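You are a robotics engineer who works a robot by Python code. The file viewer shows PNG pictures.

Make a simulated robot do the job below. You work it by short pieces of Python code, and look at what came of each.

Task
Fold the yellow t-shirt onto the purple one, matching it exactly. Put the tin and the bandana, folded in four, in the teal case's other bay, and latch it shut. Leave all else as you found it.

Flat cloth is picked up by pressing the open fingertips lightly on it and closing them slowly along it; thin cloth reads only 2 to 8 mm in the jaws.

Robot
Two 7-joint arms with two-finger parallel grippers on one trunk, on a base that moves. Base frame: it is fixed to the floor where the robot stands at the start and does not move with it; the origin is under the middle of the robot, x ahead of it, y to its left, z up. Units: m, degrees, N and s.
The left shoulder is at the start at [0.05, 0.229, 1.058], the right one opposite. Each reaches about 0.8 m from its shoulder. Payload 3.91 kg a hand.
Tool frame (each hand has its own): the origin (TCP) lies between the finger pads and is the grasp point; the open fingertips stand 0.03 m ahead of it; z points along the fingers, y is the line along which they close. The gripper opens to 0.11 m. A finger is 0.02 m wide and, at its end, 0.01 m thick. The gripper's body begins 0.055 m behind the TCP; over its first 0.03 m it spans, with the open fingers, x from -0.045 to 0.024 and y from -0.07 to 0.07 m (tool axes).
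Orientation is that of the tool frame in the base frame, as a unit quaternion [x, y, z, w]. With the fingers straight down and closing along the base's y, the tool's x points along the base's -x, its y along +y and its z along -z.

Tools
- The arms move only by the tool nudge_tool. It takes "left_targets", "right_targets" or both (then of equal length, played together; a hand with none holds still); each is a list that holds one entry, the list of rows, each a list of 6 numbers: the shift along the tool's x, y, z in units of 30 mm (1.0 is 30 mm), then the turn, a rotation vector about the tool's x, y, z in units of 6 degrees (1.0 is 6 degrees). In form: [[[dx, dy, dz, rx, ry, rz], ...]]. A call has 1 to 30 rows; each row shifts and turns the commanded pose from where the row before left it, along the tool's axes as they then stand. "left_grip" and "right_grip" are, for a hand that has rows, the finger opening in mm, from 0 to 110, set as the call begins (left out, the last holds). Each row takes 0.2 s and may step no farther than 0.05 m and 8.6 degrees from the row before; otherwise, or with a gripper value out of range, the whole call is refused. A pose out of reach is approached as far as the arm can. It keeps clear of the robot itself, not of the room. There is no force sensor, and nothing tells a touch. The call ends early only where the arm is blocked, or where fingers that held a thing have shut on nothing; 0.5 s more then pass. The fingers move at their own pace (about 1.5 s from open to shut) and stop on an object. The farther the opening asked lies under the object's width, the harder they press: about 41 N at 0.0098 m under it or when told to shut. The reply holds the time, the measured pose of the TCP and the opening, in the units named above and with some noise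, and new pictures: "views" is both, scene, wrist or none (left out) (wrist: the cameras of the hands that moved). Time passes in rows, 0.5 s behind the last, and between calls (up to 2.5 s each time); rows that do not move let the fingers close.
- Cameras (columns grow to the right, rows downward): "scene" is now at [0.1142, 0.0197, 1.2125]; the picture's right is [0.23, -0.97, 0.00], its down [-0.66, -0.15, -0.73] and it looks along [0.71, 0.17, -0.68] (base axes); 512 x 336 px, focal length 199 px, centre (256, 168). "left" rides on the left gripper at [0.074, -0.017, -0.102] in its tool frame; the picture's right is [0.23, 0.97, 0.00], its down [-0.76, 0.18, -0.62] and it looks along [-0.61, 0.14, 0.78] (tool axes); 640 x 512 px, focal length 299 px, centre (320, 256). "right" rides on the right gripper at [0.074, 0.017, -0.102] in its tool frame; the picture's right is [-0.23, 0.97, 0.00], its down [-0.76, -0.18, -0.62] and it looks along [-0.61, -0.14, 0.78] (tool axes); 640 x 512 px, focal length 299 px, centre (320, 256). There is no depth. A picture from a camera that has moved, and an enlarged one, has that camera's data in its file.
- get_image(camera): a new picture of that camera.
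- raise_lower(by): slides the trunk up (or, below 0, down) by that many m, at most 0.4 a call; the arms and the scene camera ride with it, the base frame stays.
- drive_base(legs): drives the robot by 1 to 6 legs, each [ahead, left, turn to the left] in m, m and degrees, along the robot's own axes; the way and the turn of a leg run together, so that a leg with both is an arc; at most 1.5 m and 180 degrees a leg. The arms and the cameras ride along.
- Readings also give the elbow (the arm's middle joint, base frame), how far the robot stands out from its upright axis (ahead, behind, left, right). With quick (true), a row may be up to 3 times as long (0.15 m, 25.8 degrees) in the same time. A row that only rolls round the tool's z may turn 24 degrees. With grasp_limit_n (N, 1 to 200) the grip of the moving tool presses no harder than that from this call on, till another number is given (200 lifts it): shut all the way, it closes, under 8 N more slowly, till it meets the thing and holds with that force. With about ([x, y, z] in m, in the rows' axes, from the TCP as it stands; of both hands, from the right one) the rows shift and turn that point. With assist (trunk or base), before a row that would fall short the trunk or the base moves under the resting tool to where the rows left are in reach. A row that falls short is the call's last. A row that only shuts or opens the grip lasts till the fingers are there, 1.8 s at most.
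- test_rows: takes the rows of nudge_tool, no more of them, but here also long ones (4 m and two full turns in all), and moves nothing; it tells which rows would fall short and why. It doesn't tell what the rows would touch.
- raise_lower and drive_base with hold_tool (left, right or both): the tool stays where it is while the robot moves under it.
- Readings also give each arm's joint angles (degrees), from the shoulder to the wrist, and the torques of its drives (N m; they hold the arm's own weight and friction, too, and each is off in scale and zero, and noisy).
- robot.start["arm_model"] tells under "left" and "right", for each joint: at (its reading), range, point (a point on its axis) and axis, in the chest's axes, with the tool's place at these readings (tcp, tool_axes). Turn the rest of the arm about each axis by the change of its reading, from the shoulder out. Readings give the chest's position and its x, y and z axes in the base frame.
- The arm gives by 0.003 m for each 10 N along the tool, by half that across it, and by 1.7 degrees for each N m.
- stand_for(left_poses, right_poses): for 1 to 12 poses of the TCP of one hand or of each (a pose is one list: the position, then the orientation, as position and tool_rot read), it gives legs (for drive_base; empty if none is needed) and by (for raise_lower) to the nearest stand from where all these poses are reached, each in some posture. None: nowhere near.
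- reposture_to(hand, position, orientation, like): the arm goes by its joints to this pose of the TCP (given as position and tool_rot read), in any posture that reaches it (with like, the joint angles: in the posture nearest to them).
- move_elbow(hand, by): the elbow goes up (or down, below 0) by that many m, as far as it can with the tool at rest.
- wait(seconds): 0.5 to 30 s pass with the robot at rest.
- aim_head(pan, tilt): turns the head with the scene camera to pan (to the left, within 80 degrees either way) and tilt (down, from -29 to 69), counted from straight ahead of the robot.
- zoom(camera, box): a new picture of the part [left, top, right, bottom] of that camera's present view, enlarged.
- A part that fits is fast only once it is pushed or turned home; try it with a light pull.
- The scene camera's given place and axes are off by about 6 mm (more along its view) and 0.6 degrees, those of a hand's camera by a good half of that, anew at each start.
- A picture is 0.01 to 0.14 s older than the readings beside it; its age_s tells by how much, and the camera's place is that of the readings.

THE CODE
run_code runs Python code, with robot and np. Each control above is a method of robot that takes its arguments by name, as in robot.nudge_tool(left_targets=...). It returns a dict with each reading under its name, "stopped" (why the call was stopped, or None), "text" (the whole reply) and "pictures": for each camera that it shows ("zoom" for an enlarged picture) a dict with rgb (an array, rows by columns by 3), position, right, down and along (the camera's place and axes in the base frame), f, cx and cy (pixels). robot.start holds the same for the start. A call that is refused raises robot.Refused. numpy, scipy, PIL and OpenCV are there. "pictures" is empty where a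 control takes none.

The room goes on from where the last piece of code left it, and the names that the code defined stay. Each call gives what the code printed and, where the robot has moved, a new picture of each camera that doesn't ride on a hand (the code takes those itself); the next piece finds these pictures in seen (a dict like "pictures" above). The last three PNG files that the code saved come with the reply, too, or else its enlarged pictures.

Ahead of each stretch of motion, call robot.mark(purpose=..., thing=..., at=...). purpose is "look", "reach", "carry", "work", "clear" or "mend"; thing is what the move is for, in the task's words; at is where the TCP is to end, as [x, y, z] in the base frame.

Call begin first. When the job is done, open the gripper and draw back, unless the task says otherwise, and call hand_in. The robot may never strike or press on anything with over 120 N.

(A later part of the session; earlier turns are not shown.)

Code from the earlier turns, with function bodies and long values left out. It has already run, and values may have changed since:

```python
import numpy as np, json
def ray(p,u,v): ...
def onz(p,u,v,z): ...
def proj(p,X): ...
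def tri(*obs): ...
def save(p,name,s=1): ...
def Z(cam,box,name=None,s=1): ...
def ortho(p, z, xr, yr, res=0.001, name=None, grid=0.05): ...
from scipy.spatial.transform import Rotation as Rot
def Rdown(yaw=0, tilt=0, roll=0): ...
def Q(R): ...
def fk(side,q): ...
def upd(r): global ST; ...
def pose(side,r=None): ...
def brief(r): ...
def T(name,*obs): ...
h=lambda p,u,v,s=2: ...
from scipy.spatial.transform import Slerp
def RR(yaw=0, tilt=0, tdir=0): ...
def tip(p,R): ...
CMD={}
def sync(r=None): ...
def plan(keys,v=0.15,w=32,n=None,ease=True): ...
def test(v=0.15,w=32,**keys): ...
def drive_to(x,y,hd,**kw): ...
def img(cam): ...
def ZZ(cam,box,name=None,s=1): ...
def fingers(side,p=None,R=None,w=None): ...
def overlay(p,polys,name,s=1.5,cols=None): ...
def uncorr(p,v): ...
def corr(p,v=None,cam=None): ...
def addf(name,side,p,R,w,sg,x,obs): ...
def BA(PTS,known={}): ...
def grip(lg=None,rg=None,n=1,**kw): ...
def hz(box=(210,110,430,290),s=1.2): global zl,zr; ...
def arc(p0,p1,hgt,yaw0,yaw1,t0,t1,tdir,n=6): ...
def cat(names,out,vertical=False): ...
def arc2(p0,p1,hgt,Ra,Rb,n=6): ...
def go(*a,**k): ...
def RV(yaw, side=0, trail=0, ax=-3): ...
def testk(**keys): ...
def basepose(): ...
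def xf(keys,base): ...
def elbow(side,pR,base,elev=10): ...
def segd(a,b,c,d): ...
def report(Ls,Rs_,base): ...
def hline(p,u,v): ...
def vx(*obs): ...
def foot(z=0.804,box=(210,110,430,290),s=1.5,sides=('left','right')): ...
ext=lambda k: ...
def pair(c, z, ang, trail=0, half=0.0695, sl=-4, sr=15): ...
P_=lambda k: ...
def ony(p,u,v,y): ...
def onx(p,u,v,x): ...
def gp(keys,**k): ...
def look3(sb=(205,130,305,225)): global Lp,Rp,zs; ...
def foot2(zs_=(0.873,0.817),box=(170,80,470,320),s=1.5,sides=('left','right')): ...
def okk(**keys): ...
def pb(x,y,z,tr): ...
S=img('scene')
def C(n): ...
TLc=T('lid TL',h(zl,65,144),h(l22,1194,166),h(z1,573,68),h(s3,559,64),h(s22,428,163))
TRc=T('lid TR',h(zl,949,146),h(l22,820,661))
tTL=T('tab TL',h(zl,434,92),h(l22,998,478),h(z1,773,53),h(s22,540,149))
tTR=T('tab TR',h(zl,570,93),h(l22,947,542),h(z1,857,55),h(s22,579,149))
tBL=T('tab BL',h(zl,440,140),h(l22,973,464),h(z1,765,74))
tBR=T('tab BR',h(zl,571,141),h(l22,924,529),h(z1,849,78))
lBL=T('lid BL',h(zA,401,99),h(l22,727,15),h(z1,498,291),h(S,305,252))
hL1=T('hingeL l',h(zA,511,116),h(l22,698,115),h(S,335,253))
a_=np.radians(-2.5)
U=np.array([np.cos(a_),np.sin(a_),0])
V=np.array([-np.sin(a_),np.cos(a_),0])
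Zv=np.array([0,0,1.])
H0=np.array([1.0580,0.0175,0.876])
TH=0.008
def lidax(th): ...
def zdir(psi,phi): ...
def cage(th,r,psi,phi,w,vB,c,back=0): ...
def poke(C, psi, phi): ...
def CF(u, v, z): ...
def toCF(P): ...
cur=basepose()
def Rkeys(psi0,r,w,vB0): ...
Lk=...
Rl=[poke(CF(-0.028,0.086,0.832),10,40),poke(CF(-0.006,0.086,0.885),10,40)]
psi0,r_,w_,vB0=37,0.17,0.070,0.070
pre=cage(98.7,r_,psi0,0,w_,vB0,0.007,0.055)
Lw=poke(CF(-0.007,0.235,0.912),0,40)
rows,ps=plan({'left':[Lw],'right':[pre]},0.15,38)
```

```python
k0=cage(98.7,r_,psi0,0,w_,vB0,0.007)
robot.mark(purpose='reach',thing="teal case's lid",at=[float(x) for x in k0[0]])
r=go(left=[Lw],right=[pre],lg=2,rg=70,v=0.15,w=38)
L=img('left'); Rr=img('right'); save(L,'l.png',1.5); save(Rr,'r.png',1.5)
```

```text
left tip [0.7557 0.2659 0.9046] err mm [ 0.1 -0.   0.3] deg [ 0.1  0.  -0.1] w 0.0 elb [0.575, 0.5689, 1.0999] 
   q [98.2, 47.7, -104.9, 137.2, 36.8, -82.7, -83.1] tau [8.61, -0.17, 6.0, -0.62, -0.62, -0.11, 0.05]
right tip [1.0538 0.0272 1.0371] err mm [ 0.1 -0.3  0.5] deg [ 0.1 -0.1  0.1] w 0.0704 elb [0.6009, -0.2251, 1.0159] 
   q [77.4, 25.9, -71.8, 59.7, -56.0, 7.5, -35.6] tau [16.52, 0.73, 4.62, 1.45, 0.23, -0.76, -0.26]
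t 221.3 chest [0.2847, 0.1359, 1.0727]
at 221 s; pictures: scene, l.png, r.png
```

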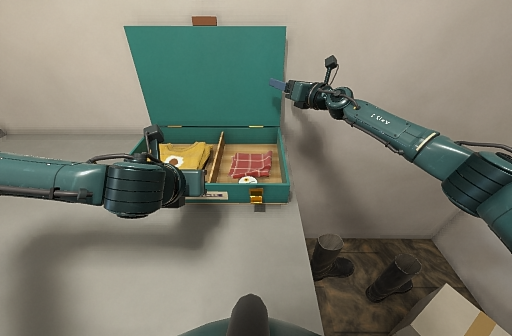

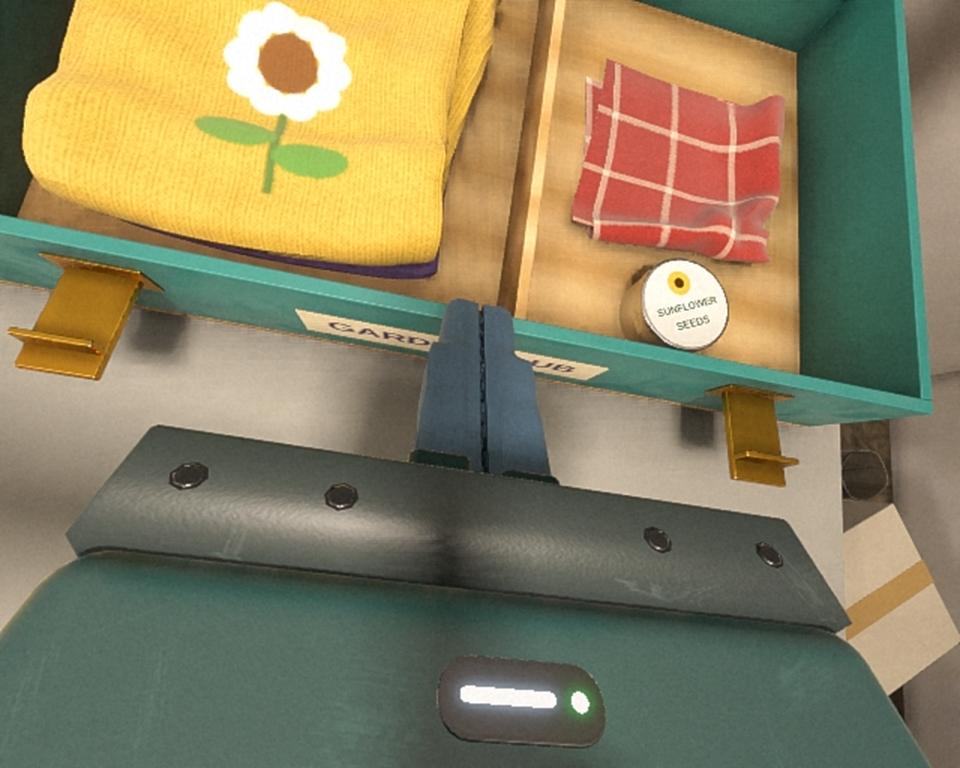

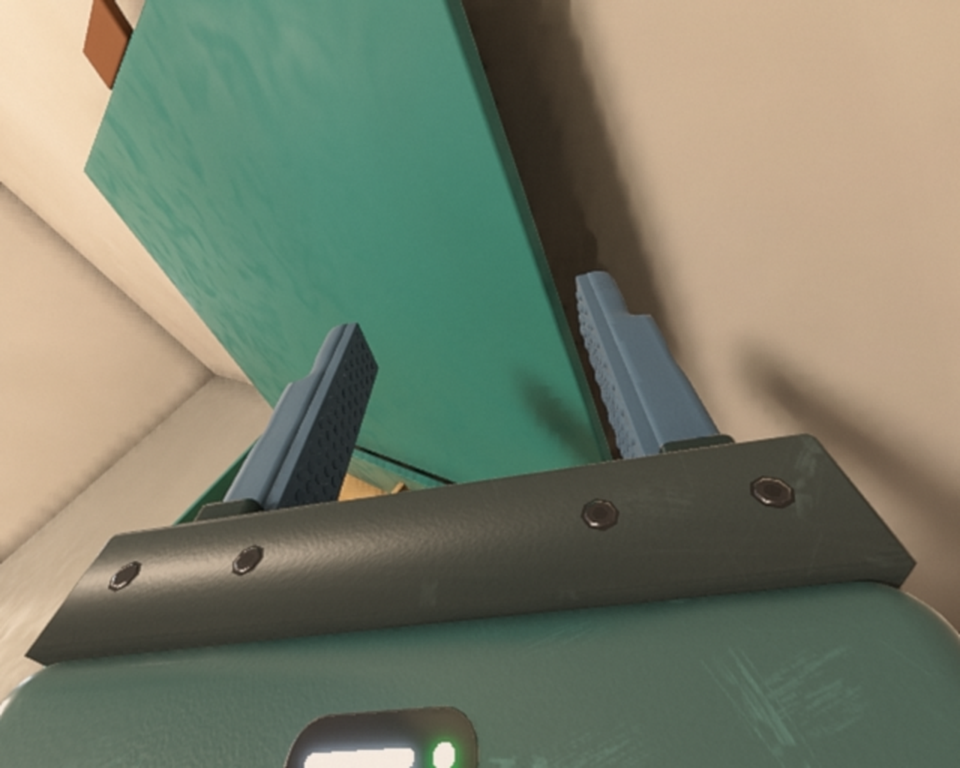

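```python
er,n=lidax(98.7)
inner=[H0,H0+0.2995*er,H0+0.2995*er+0.469*V,H0+0.469*V]
edge=[H0+0.05*er,H0+0.28*er,H0+0.28*er-TH*n,H0+0.05*er-TH*n]
def fingers(k,w):
    p,R=k; out=[]
    for sg in(1,-1):
        out.append([p+R@[x,sg*w/2,z] for x,z in[(0.01,0.03),(-0.01,0.03),(-0.01,-0.02),(0.01,-0.02)]])
    return out
overlay(Rr,[edge]+fingers(k0,w_)+fingers(pose('right'),w_),'r.png',2,['red','yellow','yellow','white','white'])
front=[CF(0,0,0.874),CF(0,0.469,0.874),CF(0,0.469,0.806),CF(0,0,0.806)]
lv=lambda v0:[CF(-0.003,v0-0.0135,0.8525),CF(-0.046,v0-0.0135,0.8615),CF(-0.046,v0+0.0135,0.8615),CF(-0.003,v0+0.0135,0.8525)]
overlay(L,[front,lv(0.3845),lv(0.0845)]+fingers(pose('left'),0),'l.png',2,['red','red','red','white','white'])
# edge of the lid seen from the right camera, cut with the plane v=0
def onv(p,u,v,val=0):
    o,d=ray(p,u,v); return o+d*((val-(o-H0)@V)/(d@V))
print([toCF(CF(0.2995,0,0.876)+r*er) for r in(0.17,)])
for k in fingers(k0,w_): print(np.round(k[0],3))
```

```text
[array([0.3252, 0.    , 1.044 ])]
[1.12  0.029 1.038]
[1.081 0.085 1.055]
at 221 s; pictures: r.png, l.png
```

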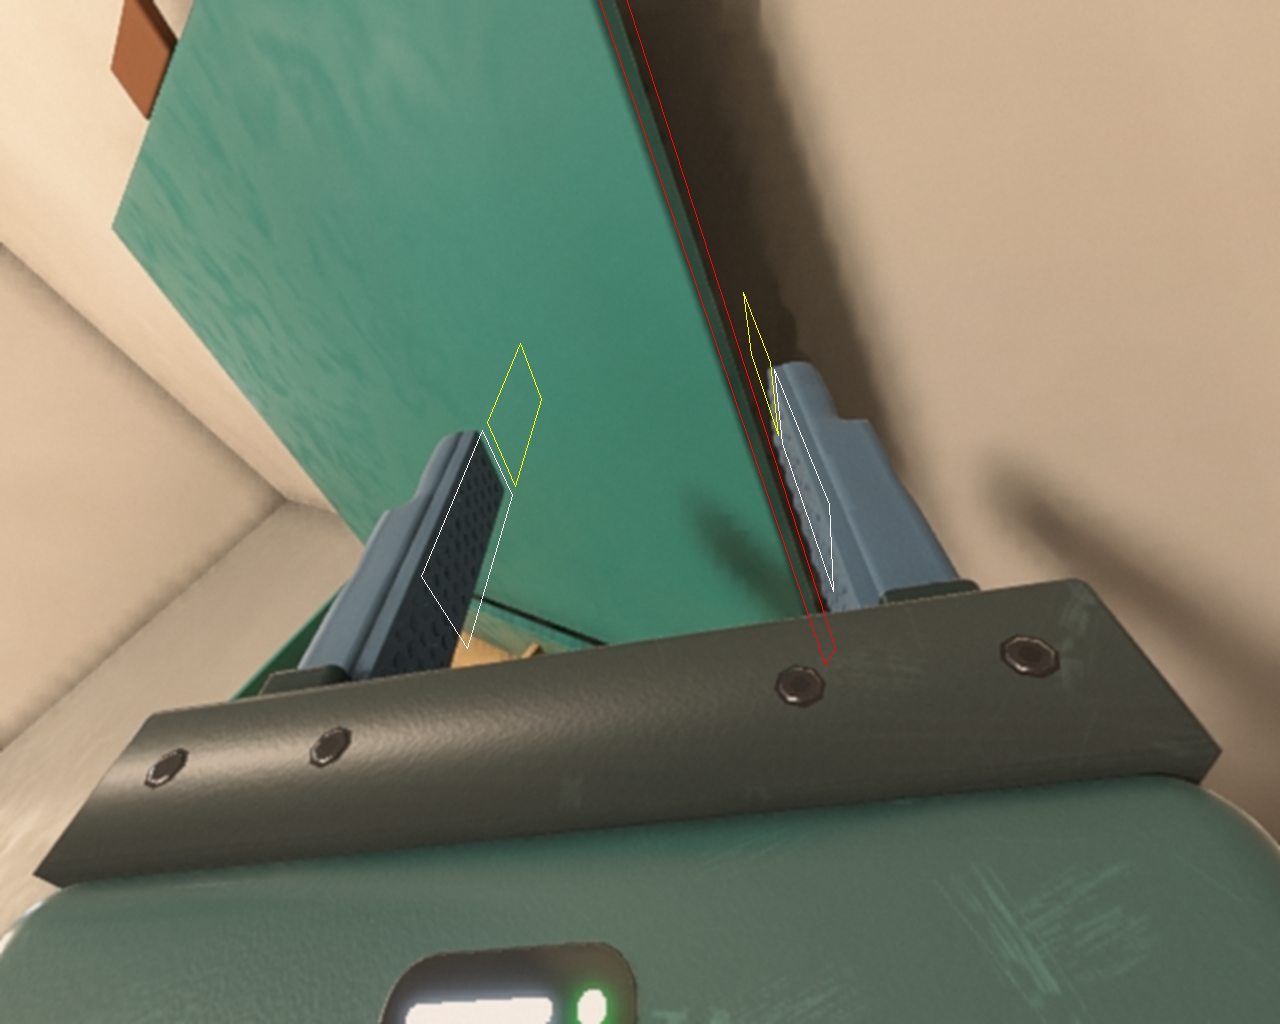

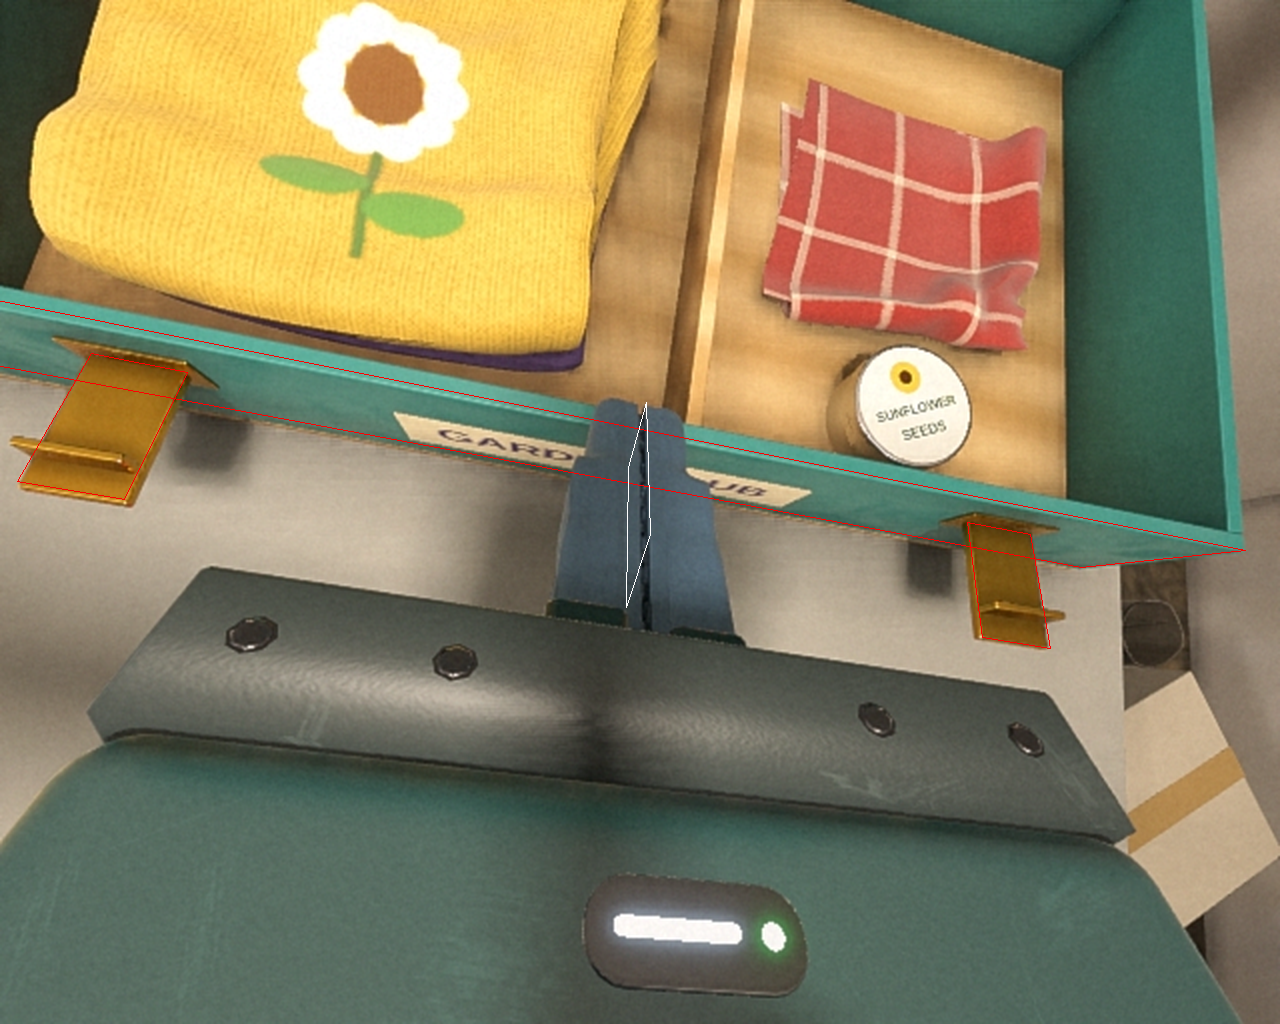

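```python
print('wall',onz(S,100,133,0.80),onz(S,60,133,0.80))
def cageA(th,r,psi,phi,Av,c=0,w=0.070,back=0):
    er,n=lidax(th); al=np.arcsin(-zdir(psi,phi)@n)
    return cage(th,r,psi,phi,w,Av+w*max(0,np.sin(al)),c,back)
K1=[k0,cageA(93,0.17,38,0,0.017,0.003),cageA(85,0.172,41,0.5,0.019),cageA(75,0.175,45,1.5,0.021)]
K2=[cageA(60,0.18,52,3,0.023),cageA(45,0.185,58,5,0.024),cageA(30,0.19,63,7,0.024),cageA(17,0.195,65,9,0.022),cageA(7,0.20,65,10,0.019)]
for k in K1+K2: print(np.round(k[0]+0.03*k[1][:,2],3),round(elbow('right',k,cur[:3])[3],3),'cam',toCF(k[0]+k[1]@[0.074,0.017,-0.102]))
okk(right=K1+K2)
robot.mark(purpose='work',thing="teal case's lid",at=[float(x) for x in K2[-1][0]])
r=go(right=K1,v=0.06,w=20)
Rr=img('right'); save(Rr,'r.png',1.5)
```

```text
wall [1.17214927 0.76118471 0.8       ] [1.178242  0.9297541 0.8      ]
[1.099 0.059 1.036] 0.594 cam [ 0.2542 -0.0643  1.104 ]
[1.087 0.061 1.043] 0.584 cam [ 0.2371 -0.055   1.1152]
[1.068 0.063 1.052] 0.571 cam [ 0.2123 -0.0455  1.1291]
[1.038 0.064 1.058] 0.551 cam [ 0.177  -0.0378  1.1366]
[0.992 0.063 1.053] 0.525 cam [ 0.128  -0.0392  1.129 ]
[0.949 0.058 1.034] 0.501 cam [ 0.0822 -0.0462  1.105 ]
[0.911 0.053 1.002] 0.481 cam [ 0.0418 -0.0563  1.0662]
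[0.883 0.048 0.966] 0.464 cam [ 0.0102 -0.0619  1.022 ]
[0.866 0.049 0.932] 0.453 cam [-0.0112 -0.0608  0.98  ]
every row is in reach
right tip [1.0367 0.0633 1.0581] err mm [-1.3 -0.7 -0.1] deg [ 0.1 -0.  -0.2] w 0.0704 elb [0.6062, -0.211, 1.011] 
   q [75.9, 22.7, -62.2, 59.4, -66.4, 18.9, -67.4] tau [17.39, 0.6, 4.65, 1.65, 0.33, -0.92, -0.25]
t 224.5 chest [0.2846, 0.1359, 1.0727]
at 224 s; pictures: scene, r.png
```

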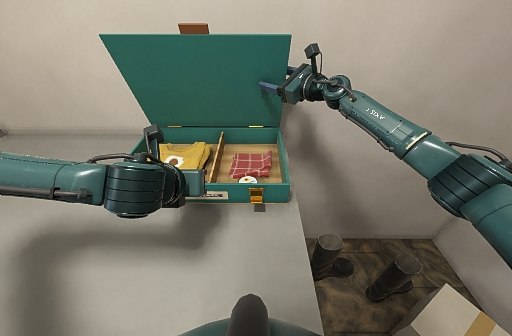

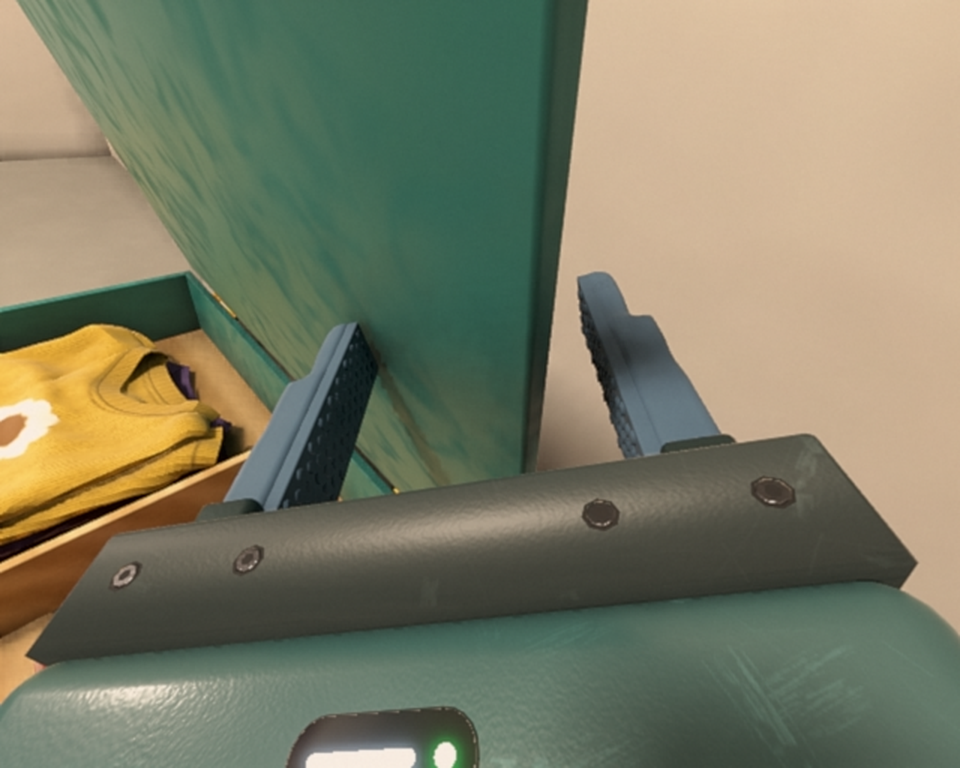

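```python
okk(right=K2)
r=go(right=K2,v=0.075,w=24)
L=img('left'); Rr=img('right'); save(L,'l.png',1.5); save(Rr,'r.png',1.5)
print(r['left_position'],CMD['left'][0],r['left_joint torques'])
```

```text
every row is in reach
right tip [0.8662 0.0479 0.9329] err mm [-0.3 -0.8  0.5] deg [ 0.2 -0.  -0.1] w 0.0704 elb [0.51, -0.293, 0.9211] 
   q [48.7, 40.5, -47.6, 91.2, -66.0, 35.8, -137.7] tau [11.95, 2.79, 4.89, 2.75, 0.63, -0.51, -0.2]
t 228.1 chest [0.2847, 0.1358, 1.0725]
[0.7326, 0.2667, 0.9231] [0.73266106 0.26692849 0.92362318] [9.63, 0.19, 7.08, -0.54, -1.27, -0.18, 0.0]
at 228 s; pictures: scene, l.png, r.png
```

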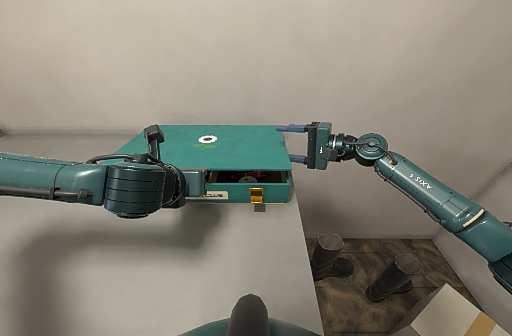

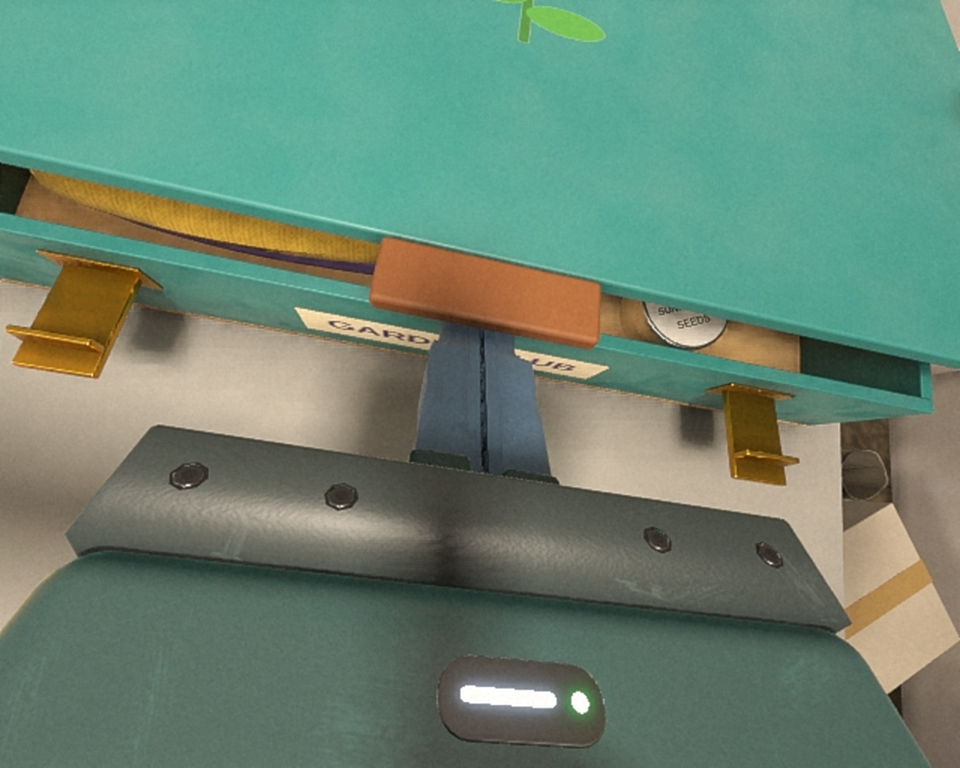

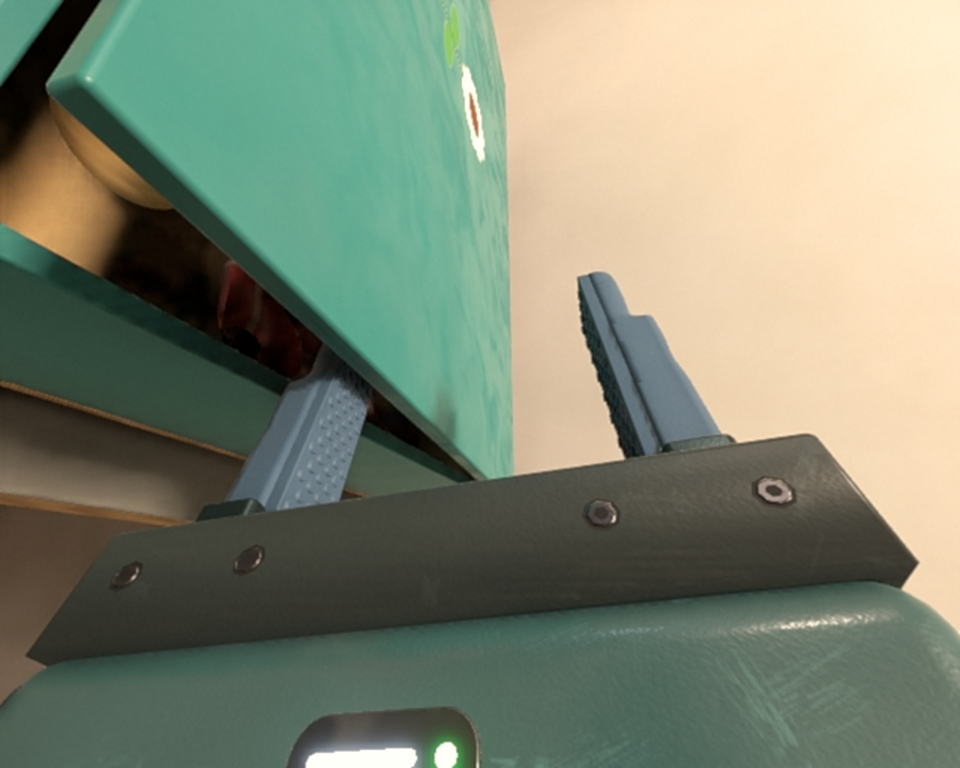

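```python
def slerpR(Ra,Rb,f): return Slerp([0,1],Rot.from_matrix([Ra,Rb]))(f).as_matrix()
Rl0=poke(CF(-0.030,0.0845,0.833),0,40); Ll0=poke(CF(-0.030,0.3845,0.833),0,40)
Rb=cageA(7,0.20,65,10,0.019,back=0.045)
KA_r=[Rb, tip(CF(0.02,-0.045,0.925),slerpR(Rb[1],Rl0[1],0.35)), tip(CF(-0.05,-0.015,0.885),slerpR(Rb[1],Rl0[1],0.75))]
KA_l=[CMD['left'],poke(CF(-0.007,0.235,0.880),0,40),poke(CF(-0.010,0.238,0.856),0,40)]
KB_r=[tip(CF(-0.045,0.03,0.835),slerpR(Rb[1],Rl0[1],0.97)),Rl0]
KB_l=[poke(CF(-0.028,0.30,0.835),0,40),Ll0]
def handpts(k,w,side):
    p,R=k; P=[]
    for sg in(1,-1):
        for x in(-0.011,0.011):
            P+= [[x,sg*w/2,0.03],[x,sg*(w/2+0.01),0.03],[x,sg*(w/2+0.02),0.005],[x,sg*(w/2+0.02),-0.055]]
        for x in(-0.045,0.024): P+=[[x,sg*0.07,-0.055],[x,sg*0.07,-0.1]]
    P.append([0.074,0.017 if side=='right' else -0.017,-0.102])
    return p+np.array(P)@R.T
def clear(k,w,side):
    Q=np.array([toCF(x) for x in handpts(k,w,side)])
    d=np.linalg.norm(np.maximum(0,np.maximum([0,0,0.8]-Q,Q-[0.3,0.469,0.882])),axis=1)
    return 'case %.3f cam %.3f lowz %.3f'%(d[:-1].min(),d[-1],Q[:,2].min())
rows,ps=plan({'left':KA_l+KB_l,'right':KA_r+KB_r},0.10,38)
for a,b in zip(ps['left'],ps['right']): print(toCF(a[0]+0.03*a[1][:,2]),clear(a,0,'left'),'|',toCF(b[0]+0.03*b[1][:,2]),clear(b,0.07,'right'))
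arc=[(-0.035,0.853),(-0.030,0.872),(-0.018,0.884),(-0.0035,0.886)]
KC_r=[poke(CF(u,0.0845,z),0,40) for u,z in arc]; KC_l=[poke(CF(u,0.3845,z),0,40) for u,z in arc]
testk(left=KA_l+KB_l+KC_l,right=KA_r+KB_r+KC_r)
```

```text
[-0.0134  0.235   0.9043] case 0.025 cam 0.177 lowz 0.896 | [0.1068 0.0228 0.9323] case 0.002 cam 0.116 lowz 0.874
[-0.0134  0.235   0.9043] case 0.025 cam 0.177 lowz 0.896 | [0.1038 0.0134 0.9345] case 0.007 cam 0.123 lowz 0.876
[-0.0134  0.235   0.9043] case 0.025 cam 0.177 lowz 0.896 | [ 0.0973 -0.0045  0.9382] case 0.014 cam 0.138 lowz 0.879
[-0.0134  0.235   0.9043] case 0.025 cam 0.177 lowz 0.896 | [ 0.0875 -0.0178  0.9402] case 0.023 cam 0.150 lowz 0.881
[-0.0134  0.235   0.902 ] case 0.024 cam 0.175 lowz 0.894 | [ 0.0773 -0.0244  0.9399] case 0.026 cam 0.155 lowz 0.876
[-0.0134  0.235   0.8965] case 0.021 cam 0.170 lowz 0.888 | [ 0.065  -0.0305  0.938 ] case 0.027 cam 0.160 lowz 0.870
[-0.0134  0.235   0.8891] case 0.017 cam 0.163 lowz 0.881 | [ 0.0516 -0.0358  0.9349] case 0.027 cam 0.166 lowz 0.865
[-0.0134  0.235   0.8814] case 0.010 cam 0.156 lowz 0.873 | [ 0.038  -0.0403  0.9311] case 0.026 cam 0.173 lowz 0.861
[-0.0134  0.235   0.8746] case 0.006 cam 0.150 lowz 0.866 | [ 0.0252 -0.0438  0.9269] case 0.025 cam 0.179 lowz 0.857
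[-0.0135  0.235   0.8699] case 0.006 cam 0.146 lowz 0.861 | [ 0.0132 -0.0459  0.9226] case 0.026 cam 0.184 lowz 0.856
[-0.0136  0.2352  0.8659] case 0.006 cam 0.142 lowz 0.858 | [-5.000e-04 -4.500e-02  9.178e-01] case 0.031 cam 0.189 lowz 0.855
[-0.0139  0.2355  0.8624] case 0.007 cam 0.139 lowz 0.854 | [-0.015  -0.0414  0.9125] case 0.040 cam 0.193 lowz 0.856
[-0.0144  0.2359  0.8591] case 0.007 cam 0.137 lowz 0.851 | [-0.0288 -0.0359  0.9064] case 0.048 cam 0.196 lowz 0.857
[-0.015   0.2365  0.8555] case 0.008 cam 0.134 lowz 0.847 | [-0.0402 -0.0288  0.8994] case 0.055 cam 0.197 lowz 0.858
[-0.0158  0.2373  0.8516] case 0.009 cam 0.131 lowz 0.843 | [-0.0478 -0.0209  0.8915] case 0.059 cam 0.194 lowz 0.860
[-0.017   0.239   0.8469] case 0.010 cam 0.128 lowz 0.838 | [-0.0501 -0.0126  0.8821] case 0.057 cam 0.187 lowz 0.860
[-0.0222  0.2518  0.8397] case 0.015 cam 0.125 lowz 0.831 | [-0.0492 -0.0009  0.8666] case 0.048 cam 0.172 lowz 0.849
[-0.0294  0.2735  0.8322] case 0.022 cam 0.124 lowz 0.824 | [-0.0471  0.0133  0.849 ] case 0.041 cam 0.155 lowz 0.835
[-0.0341  0.2963  0.8276] case 0.027 cam 0.124 lowz 0.819 | [-0.0452  0.0276  0.8362] case 0.037 cam 0.141 lowz 0.826
[-0.0351  0.3161  0.8266] case 0.028 cam 0.124 lowz 0.818 | [-0.0432  0.0413  0.8319] case 0.035 cam 0.135 lowz 0.822
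[-0.0359  0.3366  0.826 ] case 0.029 cam 0.124 lowz 0.818 | [-0.0411  0.0551  0.8288] case 0.033 cam 0.131 lowz 0.819
[-0.0364  0.3579  0.8255] case 0.029 cam 0.124 lowz 0.817 | [-0.039   0.0686  0.8265] case 0.031 cam 0.127 lowz 0.818
[-0.0365  0.3755  0.8254] case 0.029 cam 0.124 lowz 0.817 | [-0.0373  0.0792  0.8255] case 0.030 cam 0.125 lowz 0.817
[-0.0364  0.3845  0.8253] case 0.029 cam 0.124 lowz 0.817 | [-0.0364  0.0845  0.8253] case 0.029 cam 0.124 lowz 0.817
right hand would fall short: row 3 (row 3: joint 4 at its end (1 is at the shoulder); short by 0.011 m and 6.0 degrees; another posture of the arm reaches the last pose; with assist the robot looks for a place from which the rows are in reach)
at 228 s; pictures: scene
```

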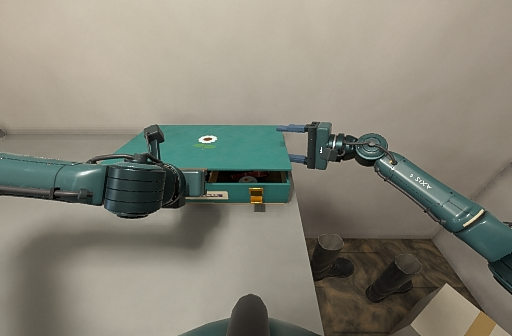

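```python
Rm=poke(CF(0,0,0),50,38)[1]
KA_r=[Rb, tip(CF(0.03,-0.045,0.925),slerpR(Rb[1],Rm,0.45)), tip(CF(-0.035,-0.02,0.885),slerpR(Rb[1],Rm,0.9))]
KB_r=[poke(CF(-0.033,0.03,0.838),24,42),Rl0]
rows,ps=plan({'left':KA_l+KB_l,'right':KA_r+KB_r},0.10,38)
for a,b in zip(ps['left'],ps['right']): print(toCF(a[0]+0.03*a[1][:,2]),'|',toCF(b[0]+0.03*b[1][:,2]),clear(b,0.07,'right'),round(elbow('right',b,cur[:3])[3],3))
testk(left=KA_l+KB_l+KC_l,right=KA_r+KB_r+KC_r)
```

```text
[-0.0134  0.235   0.9043] | [0.1068 0.0228 0.9323] case 0.002 cam 0.116 lowz 0.874 0.453
[-0.0134  0.235   0.9043] | [0.1035 0.0133 0.9345] case 0.007 cam 0.123 lowz 0.876 0.45
[-0.0134  0.235   0.9043] | [ 0.0967 -0.0045  0.9382] case 0.014 cam 0.138 lowz 0.880 0.445
[-0.0134  0.235   0.9043] | [ 0.0871 -0.0182  0.9401] case 0.024 cam 0.150 lowz 0.881 0.436
[-0.0134  0.235   0.9016] | [ 0.0772 -0.0261  0.9388] case 0.028 cam 0.161 lowz 0.878 0.417
[-0.0134  0.235   0.8955] | [ 0.0664 -0.0328  0.9364] case 0.032 cam 0.170 lowz 0.876 0.399
[-0.0134  0.235   0.8876] | [ 0.0548 -0.0384  0.9333] case 0.034 cam 0.178 lowz 0.875 0.381
[-0.0134  0.235   0.8795] | [ 0.0429 -0.0424  0.9295] case 0.035 cam 0.185 lowz 0.875 0.363
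[-0.0134  0.235   0.8728] | [ 0.031  -0.0449  0.9254] case 0.035 cam 0.190 lowz 0.877 0.346
[-0.0135  0.2351  0.8677] | [ 0.0178 -0.0449  0.9204] case 0.037 cam 0.193 lowz 0.879 0.33
[-0.0139  0.2354  0.8631] | [ 0.0026 -0.0419  0.9138] case 0.042 cam 0.194 lowz 0.881 0.312
[-0.0145  0.2359  0.8587] | [-0.0125 -0.0367  0.906 ] case 0.048 cam 0.192 lowz 0.880 0.296
[-0.0152  0.2367  0.8543] | [-0.0254 -0.0299  0.8972] case 0.053 cam 0.187 lowz 0.876 0.285
[-0.0162  0.2377  0.8497] | [-0.0338 -0.0222  0.8877] case 0.041 cam 0.178 lowz 0.871 0.279
[-0.0184  0.2421  0.8442] | [-0.0359 -0.0141  0.8761] case 0.033 cam 0.165 lowz 0.863 0.271
[-0.0239  0.2558  0.8376] | [-0.0371 -0.0029  0.8596] case 0.026 cam 0.148 lowz 0.848 0.264
[-0.03    0.2749  0.8315] | [-0.0382  0.0103  0.843 ] case 0.020 cam 0.132 lowz 0.833 0.265
[-0.034   0.2951  0.8277] | [-0.039   0.0239  0.8319] case 0.018 cam 0.121 lowz 0.823 0.272
[-0.035   0.3139  0.8267] | [-0.0388  0.0373  0.8288] case 0.017 cam 0.120 lowz 0.821 0.279
[-0.0358  0.3342  0.826 ] | [-0.0383  0.0514  0.827 ] case 0.021 cam 0.121 lowz 0.819 0.291
[-0.0363  0.3562  0.8255] | [-0.0376  0.0661  0.8257] case 0.025 cam 0.122 lowz 0.817 0.307
[-0.0365  0.3749  0.8254] | [-0.0369  0.0783  0.8253] case 0.028 cam 0.123 lowz 0.817 0.323
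[-0.0364  0.3845  0.8253] | [-0.0364  0.0845  0.8253] case 0.029 cam 0.124 lowz 0.817 0.333
every row is in reach
at 228 s; pictures: scene
```

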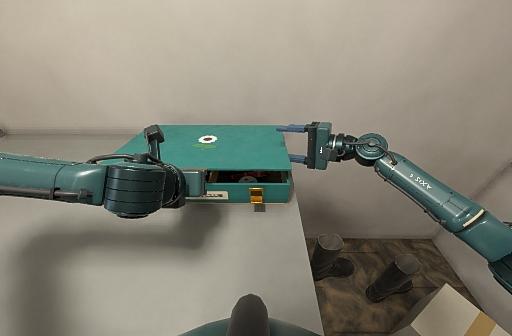

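```python
okk(left=KA_l,right=KA_r)
robot.mark(purpose='work',thing="teal case's lid",at=[float(x) for x in KA_l[-1][0]])
r=go(left=KA_l,right=KA_r,v=0.09,w=36)
L=img('left'); Rr=img('right'); save(L,'l.png',1.5); save(Rr,'r.png',1.5)
```

```text
every row is in reach
left tip [0.7529 0.2687 0.8485] err mm [ 0.2 -0.4  0.3] deg [-0.1  0.2  0. ] w 0.0 elb [0.579, 0.566, 1.0681] 
   q [90.3, 47.0, -110.3, 135.4, 25.0, -81.1, -79.0] tau [8.69, 0.76, 5.81, 1.02, -0.7, -0.19, 0.03]
right tip [0.7222 0.0117 0.8854] err mm [-0.8 -0.4  0.4] deg [ 0.1 -0.1 -0.1] w 0.0704 elb [0.434, -0.371, 0.983] 
   q [49.4, 64.0, -59.3, 132.8, -124.0, 42.9, 11.6] tau [8.09, 3.79, 4.11, 1.37, -0.06, -0.8, -0.25]
t 231.4 chest [0.2849, 0.136, 1.0736]
at 231 s; pictures: scene, l.png, r.png
```

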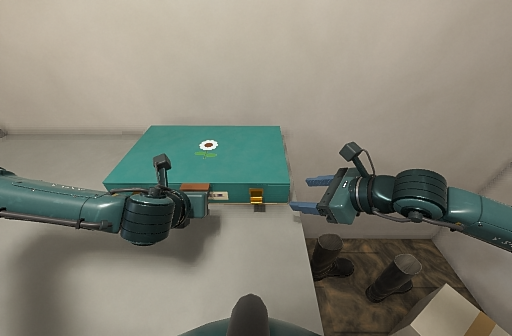

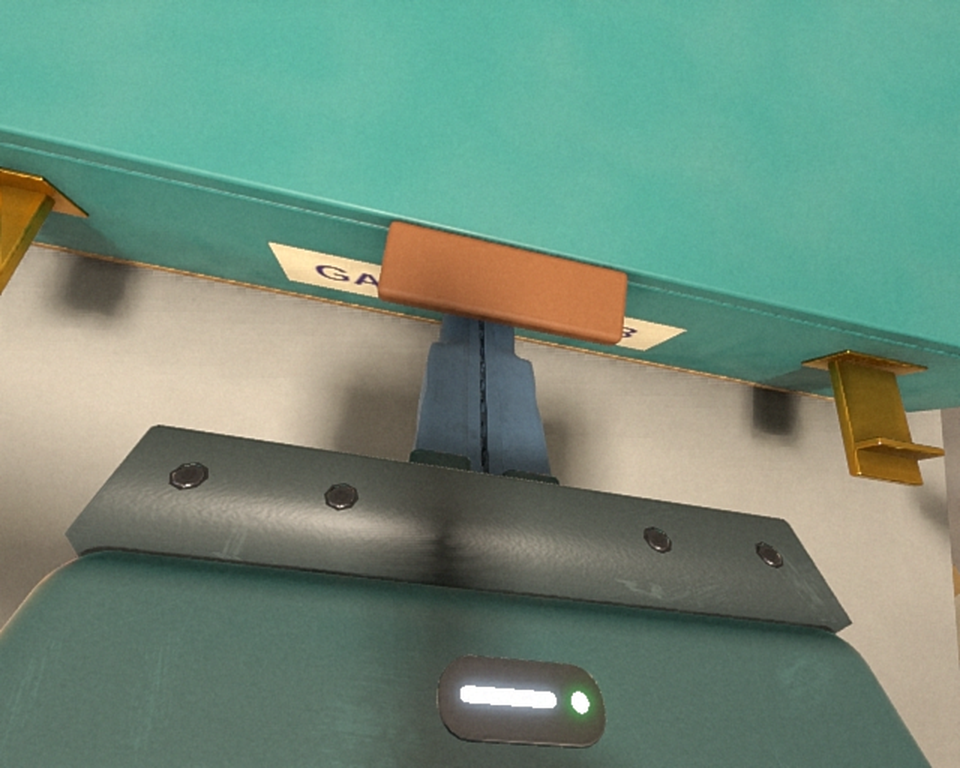

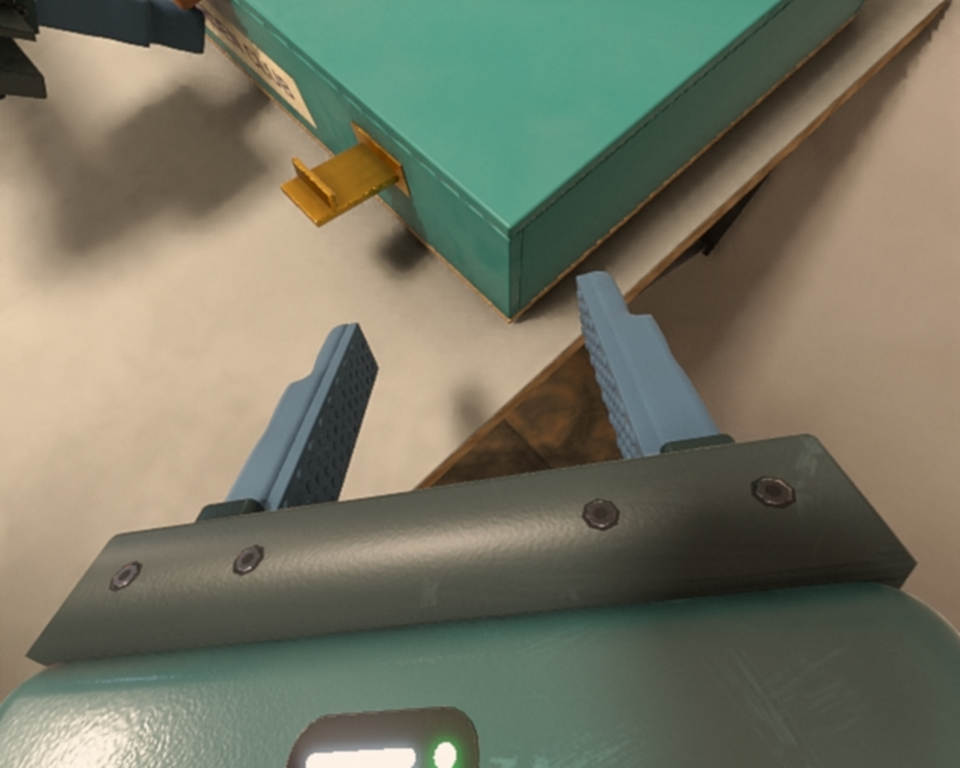

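```python
okk(left=KB_l,right=KB_r)
robot.mark(purpose='reach',thing="teal case's latches",at=[float(x) for x in Rl0[0]])
r=go(left=KB_l,right=KB_r,rg=0,v=0.09,w=34)
L=img('left'); Rr=img('right')
overlay(L,[front,lv(0.3845)]+fingers(pose('left'),0),'l.png',1.5,['red','red','white','white'])
overlay(Rr,[front,lv(0.0845)]+fingers(pose('right'),0),'r.png',1.5,['red','red','white','white'])
```

```text
every row is in reach
left tip [0.7389 0.4159 0.8255] err mm [-0.2 -0.4  0.3] deg [-0.1  0.2  0. ] w 0.0 elb [0.42, 0.664, 1.0652] 
   q [91.9, 81.8, -118.3, 137.9, 17.1, -55.3, -95.9] tau [5.11, -0.56, 5.62, 1.26, -0.71, -0.04, 0.04]
right tip [0.7257 0.1154 0.826 ] err mm [-0.4 -1.1  0.6] deg [-0.2 -0.2 -0.1] w 0.0042 elb [0.606, -0.173, 0.965] 
   q [69.6, 15.9, -94.3, 120.9, -161.3, 103.2, 98.6] tau [10.64, -0.17, 3.96, 2.08, -0.7, -0.01, -0.28]
t 233.9 chest [0.2848, 0.1359, 1.0721]
at 234 s; pictures: scene, l.png, r.png
```

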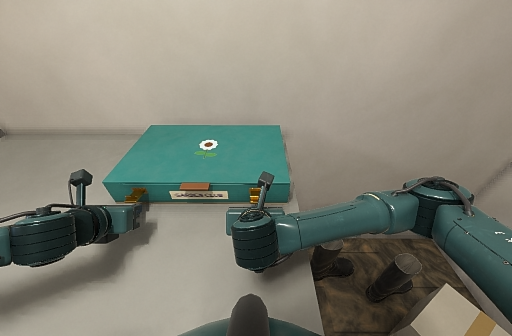

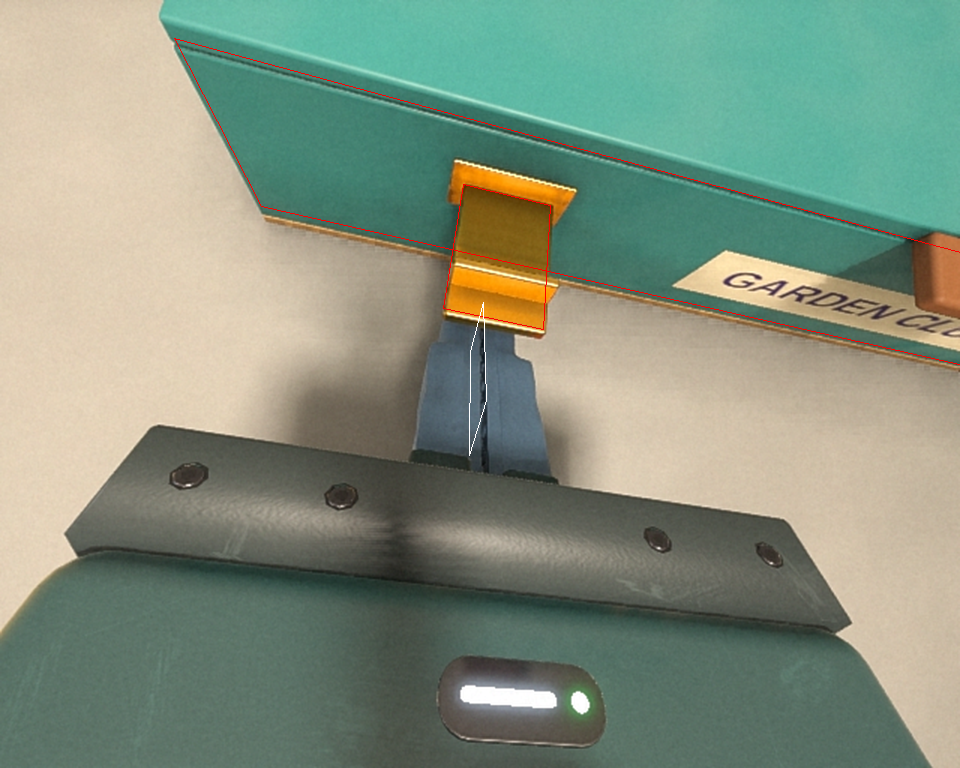

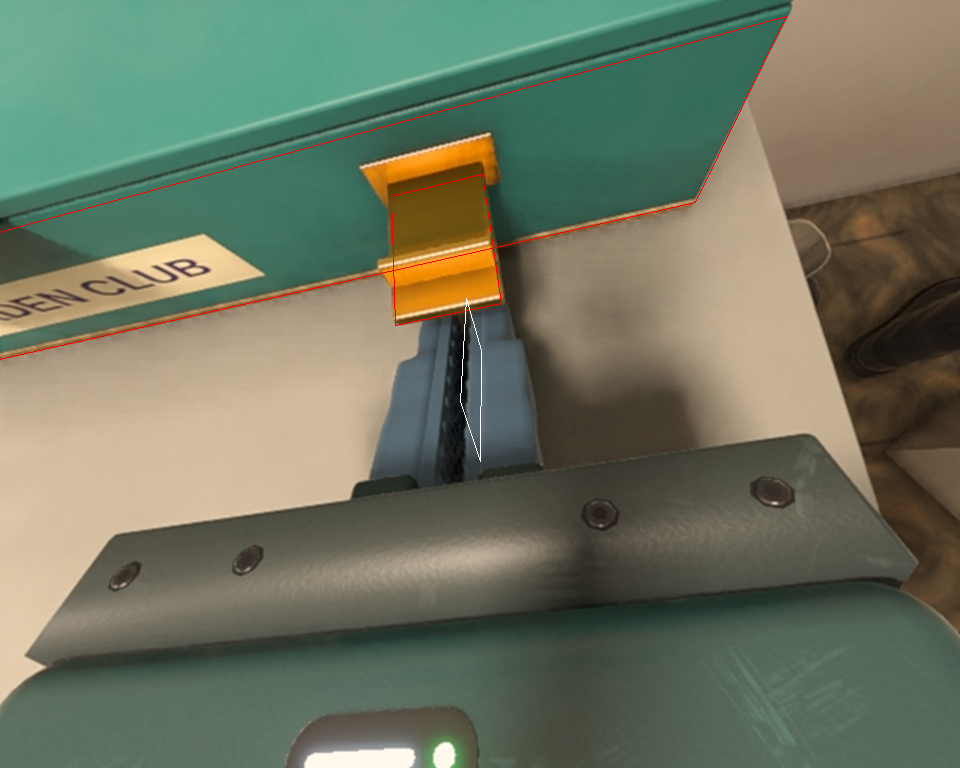

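```python
KC_l=[poke(CF(u,0.3845,z),0,40) for u,z in [(-0.035,0.853),(-0.030,0.872),(-0.018,0.884),(-0.0045,0.886)]]
KC_r=[poke(CF(u,0.0855,z),0,40) for u,z in [(-0.034,0.854),(-0.029,0.873),(-0.017,0.885),(-0.0035,0.887)]]
okk(left=KC_l,right=KC_r)
robot.mark(purpose='work',thing="teal case's latches",at=[float(x) for x in KC_r[-1][0]])
r=go(left=KC_l,right=KC_r,v=0.035,w=30)
L=img('left'); Rr=img('right')
overlay(L,[front],'l.png',1.5); overlay(Rr,[front],'r.png',1.5)
```

```text
every row is in reach
left tip [0.7616 0.4137 0.8788] err mm [-2.9 -1.5  0.7] deg [-0.1  0.5  0. ] w 0.0 elb [0.4251, 0.6619, 1.0781] 
   q [100.0, 80.8, -113.3, 136.6, 33.0, -57.8, -105.0] tau [7.08, -1.42, 7.43, -1.3, -1.32, 0.39, -0.01]
right tip [0.7502 0.1161 0.8799] err mm [-2.3 -0.2  0.6] deg [-0.2  0.1 -0. ] w 0.0 elb [0.626, -0.1689, 1.0722] 
   q [90.3, 15.0, -100.7, 119.4, -142.9, 95.2, 106.7] tau [12.57, 2.11, 4.87, -1.32, -1.15, 0.39, -0.24]
t 236.6 chest [0.2838, 0.1358, 1.0737]
at 237 s; pictures: scene, l.png, r.png
```

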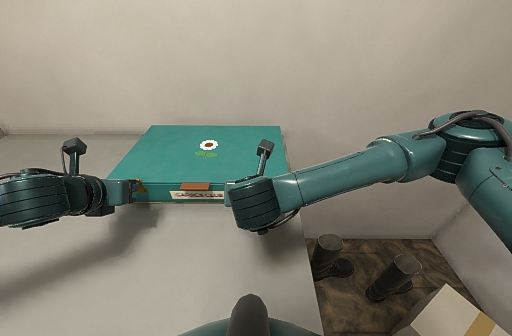

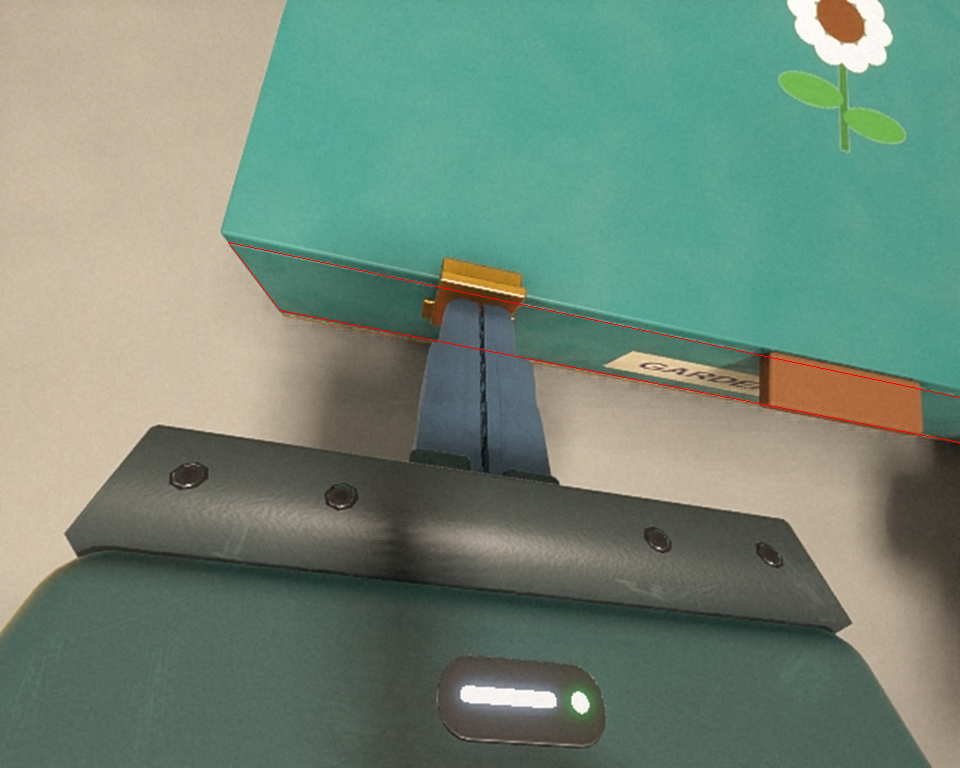

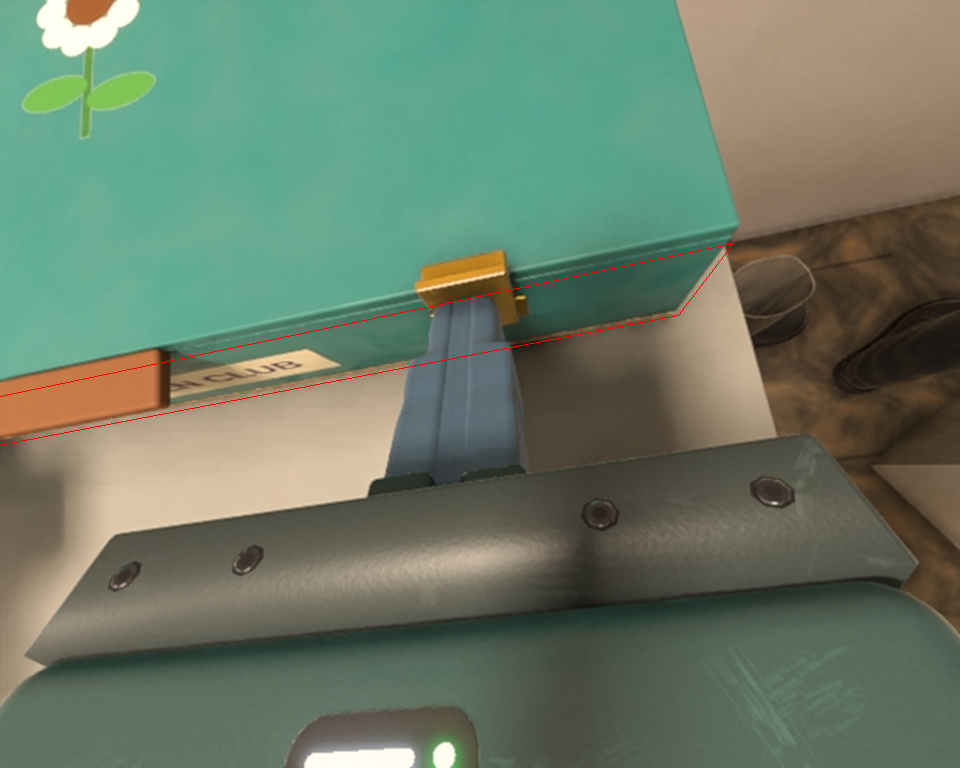

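```python
zL=ZZ('left',[265,145,385,241],'a.png',1.5)
zR=ZZ('right',[255,140,375,236],'b.png',1.5)
zS=ZZ('scene',[100,160,185,216],'c.png',2)
def onv2(p,u,v,val): return toCF(onv(p,u,v,val))
print(zL['rgb'].shape)
```

```text
(512, 640, 3)
at 237 s; pictures: a.png, b.png, c.png
```

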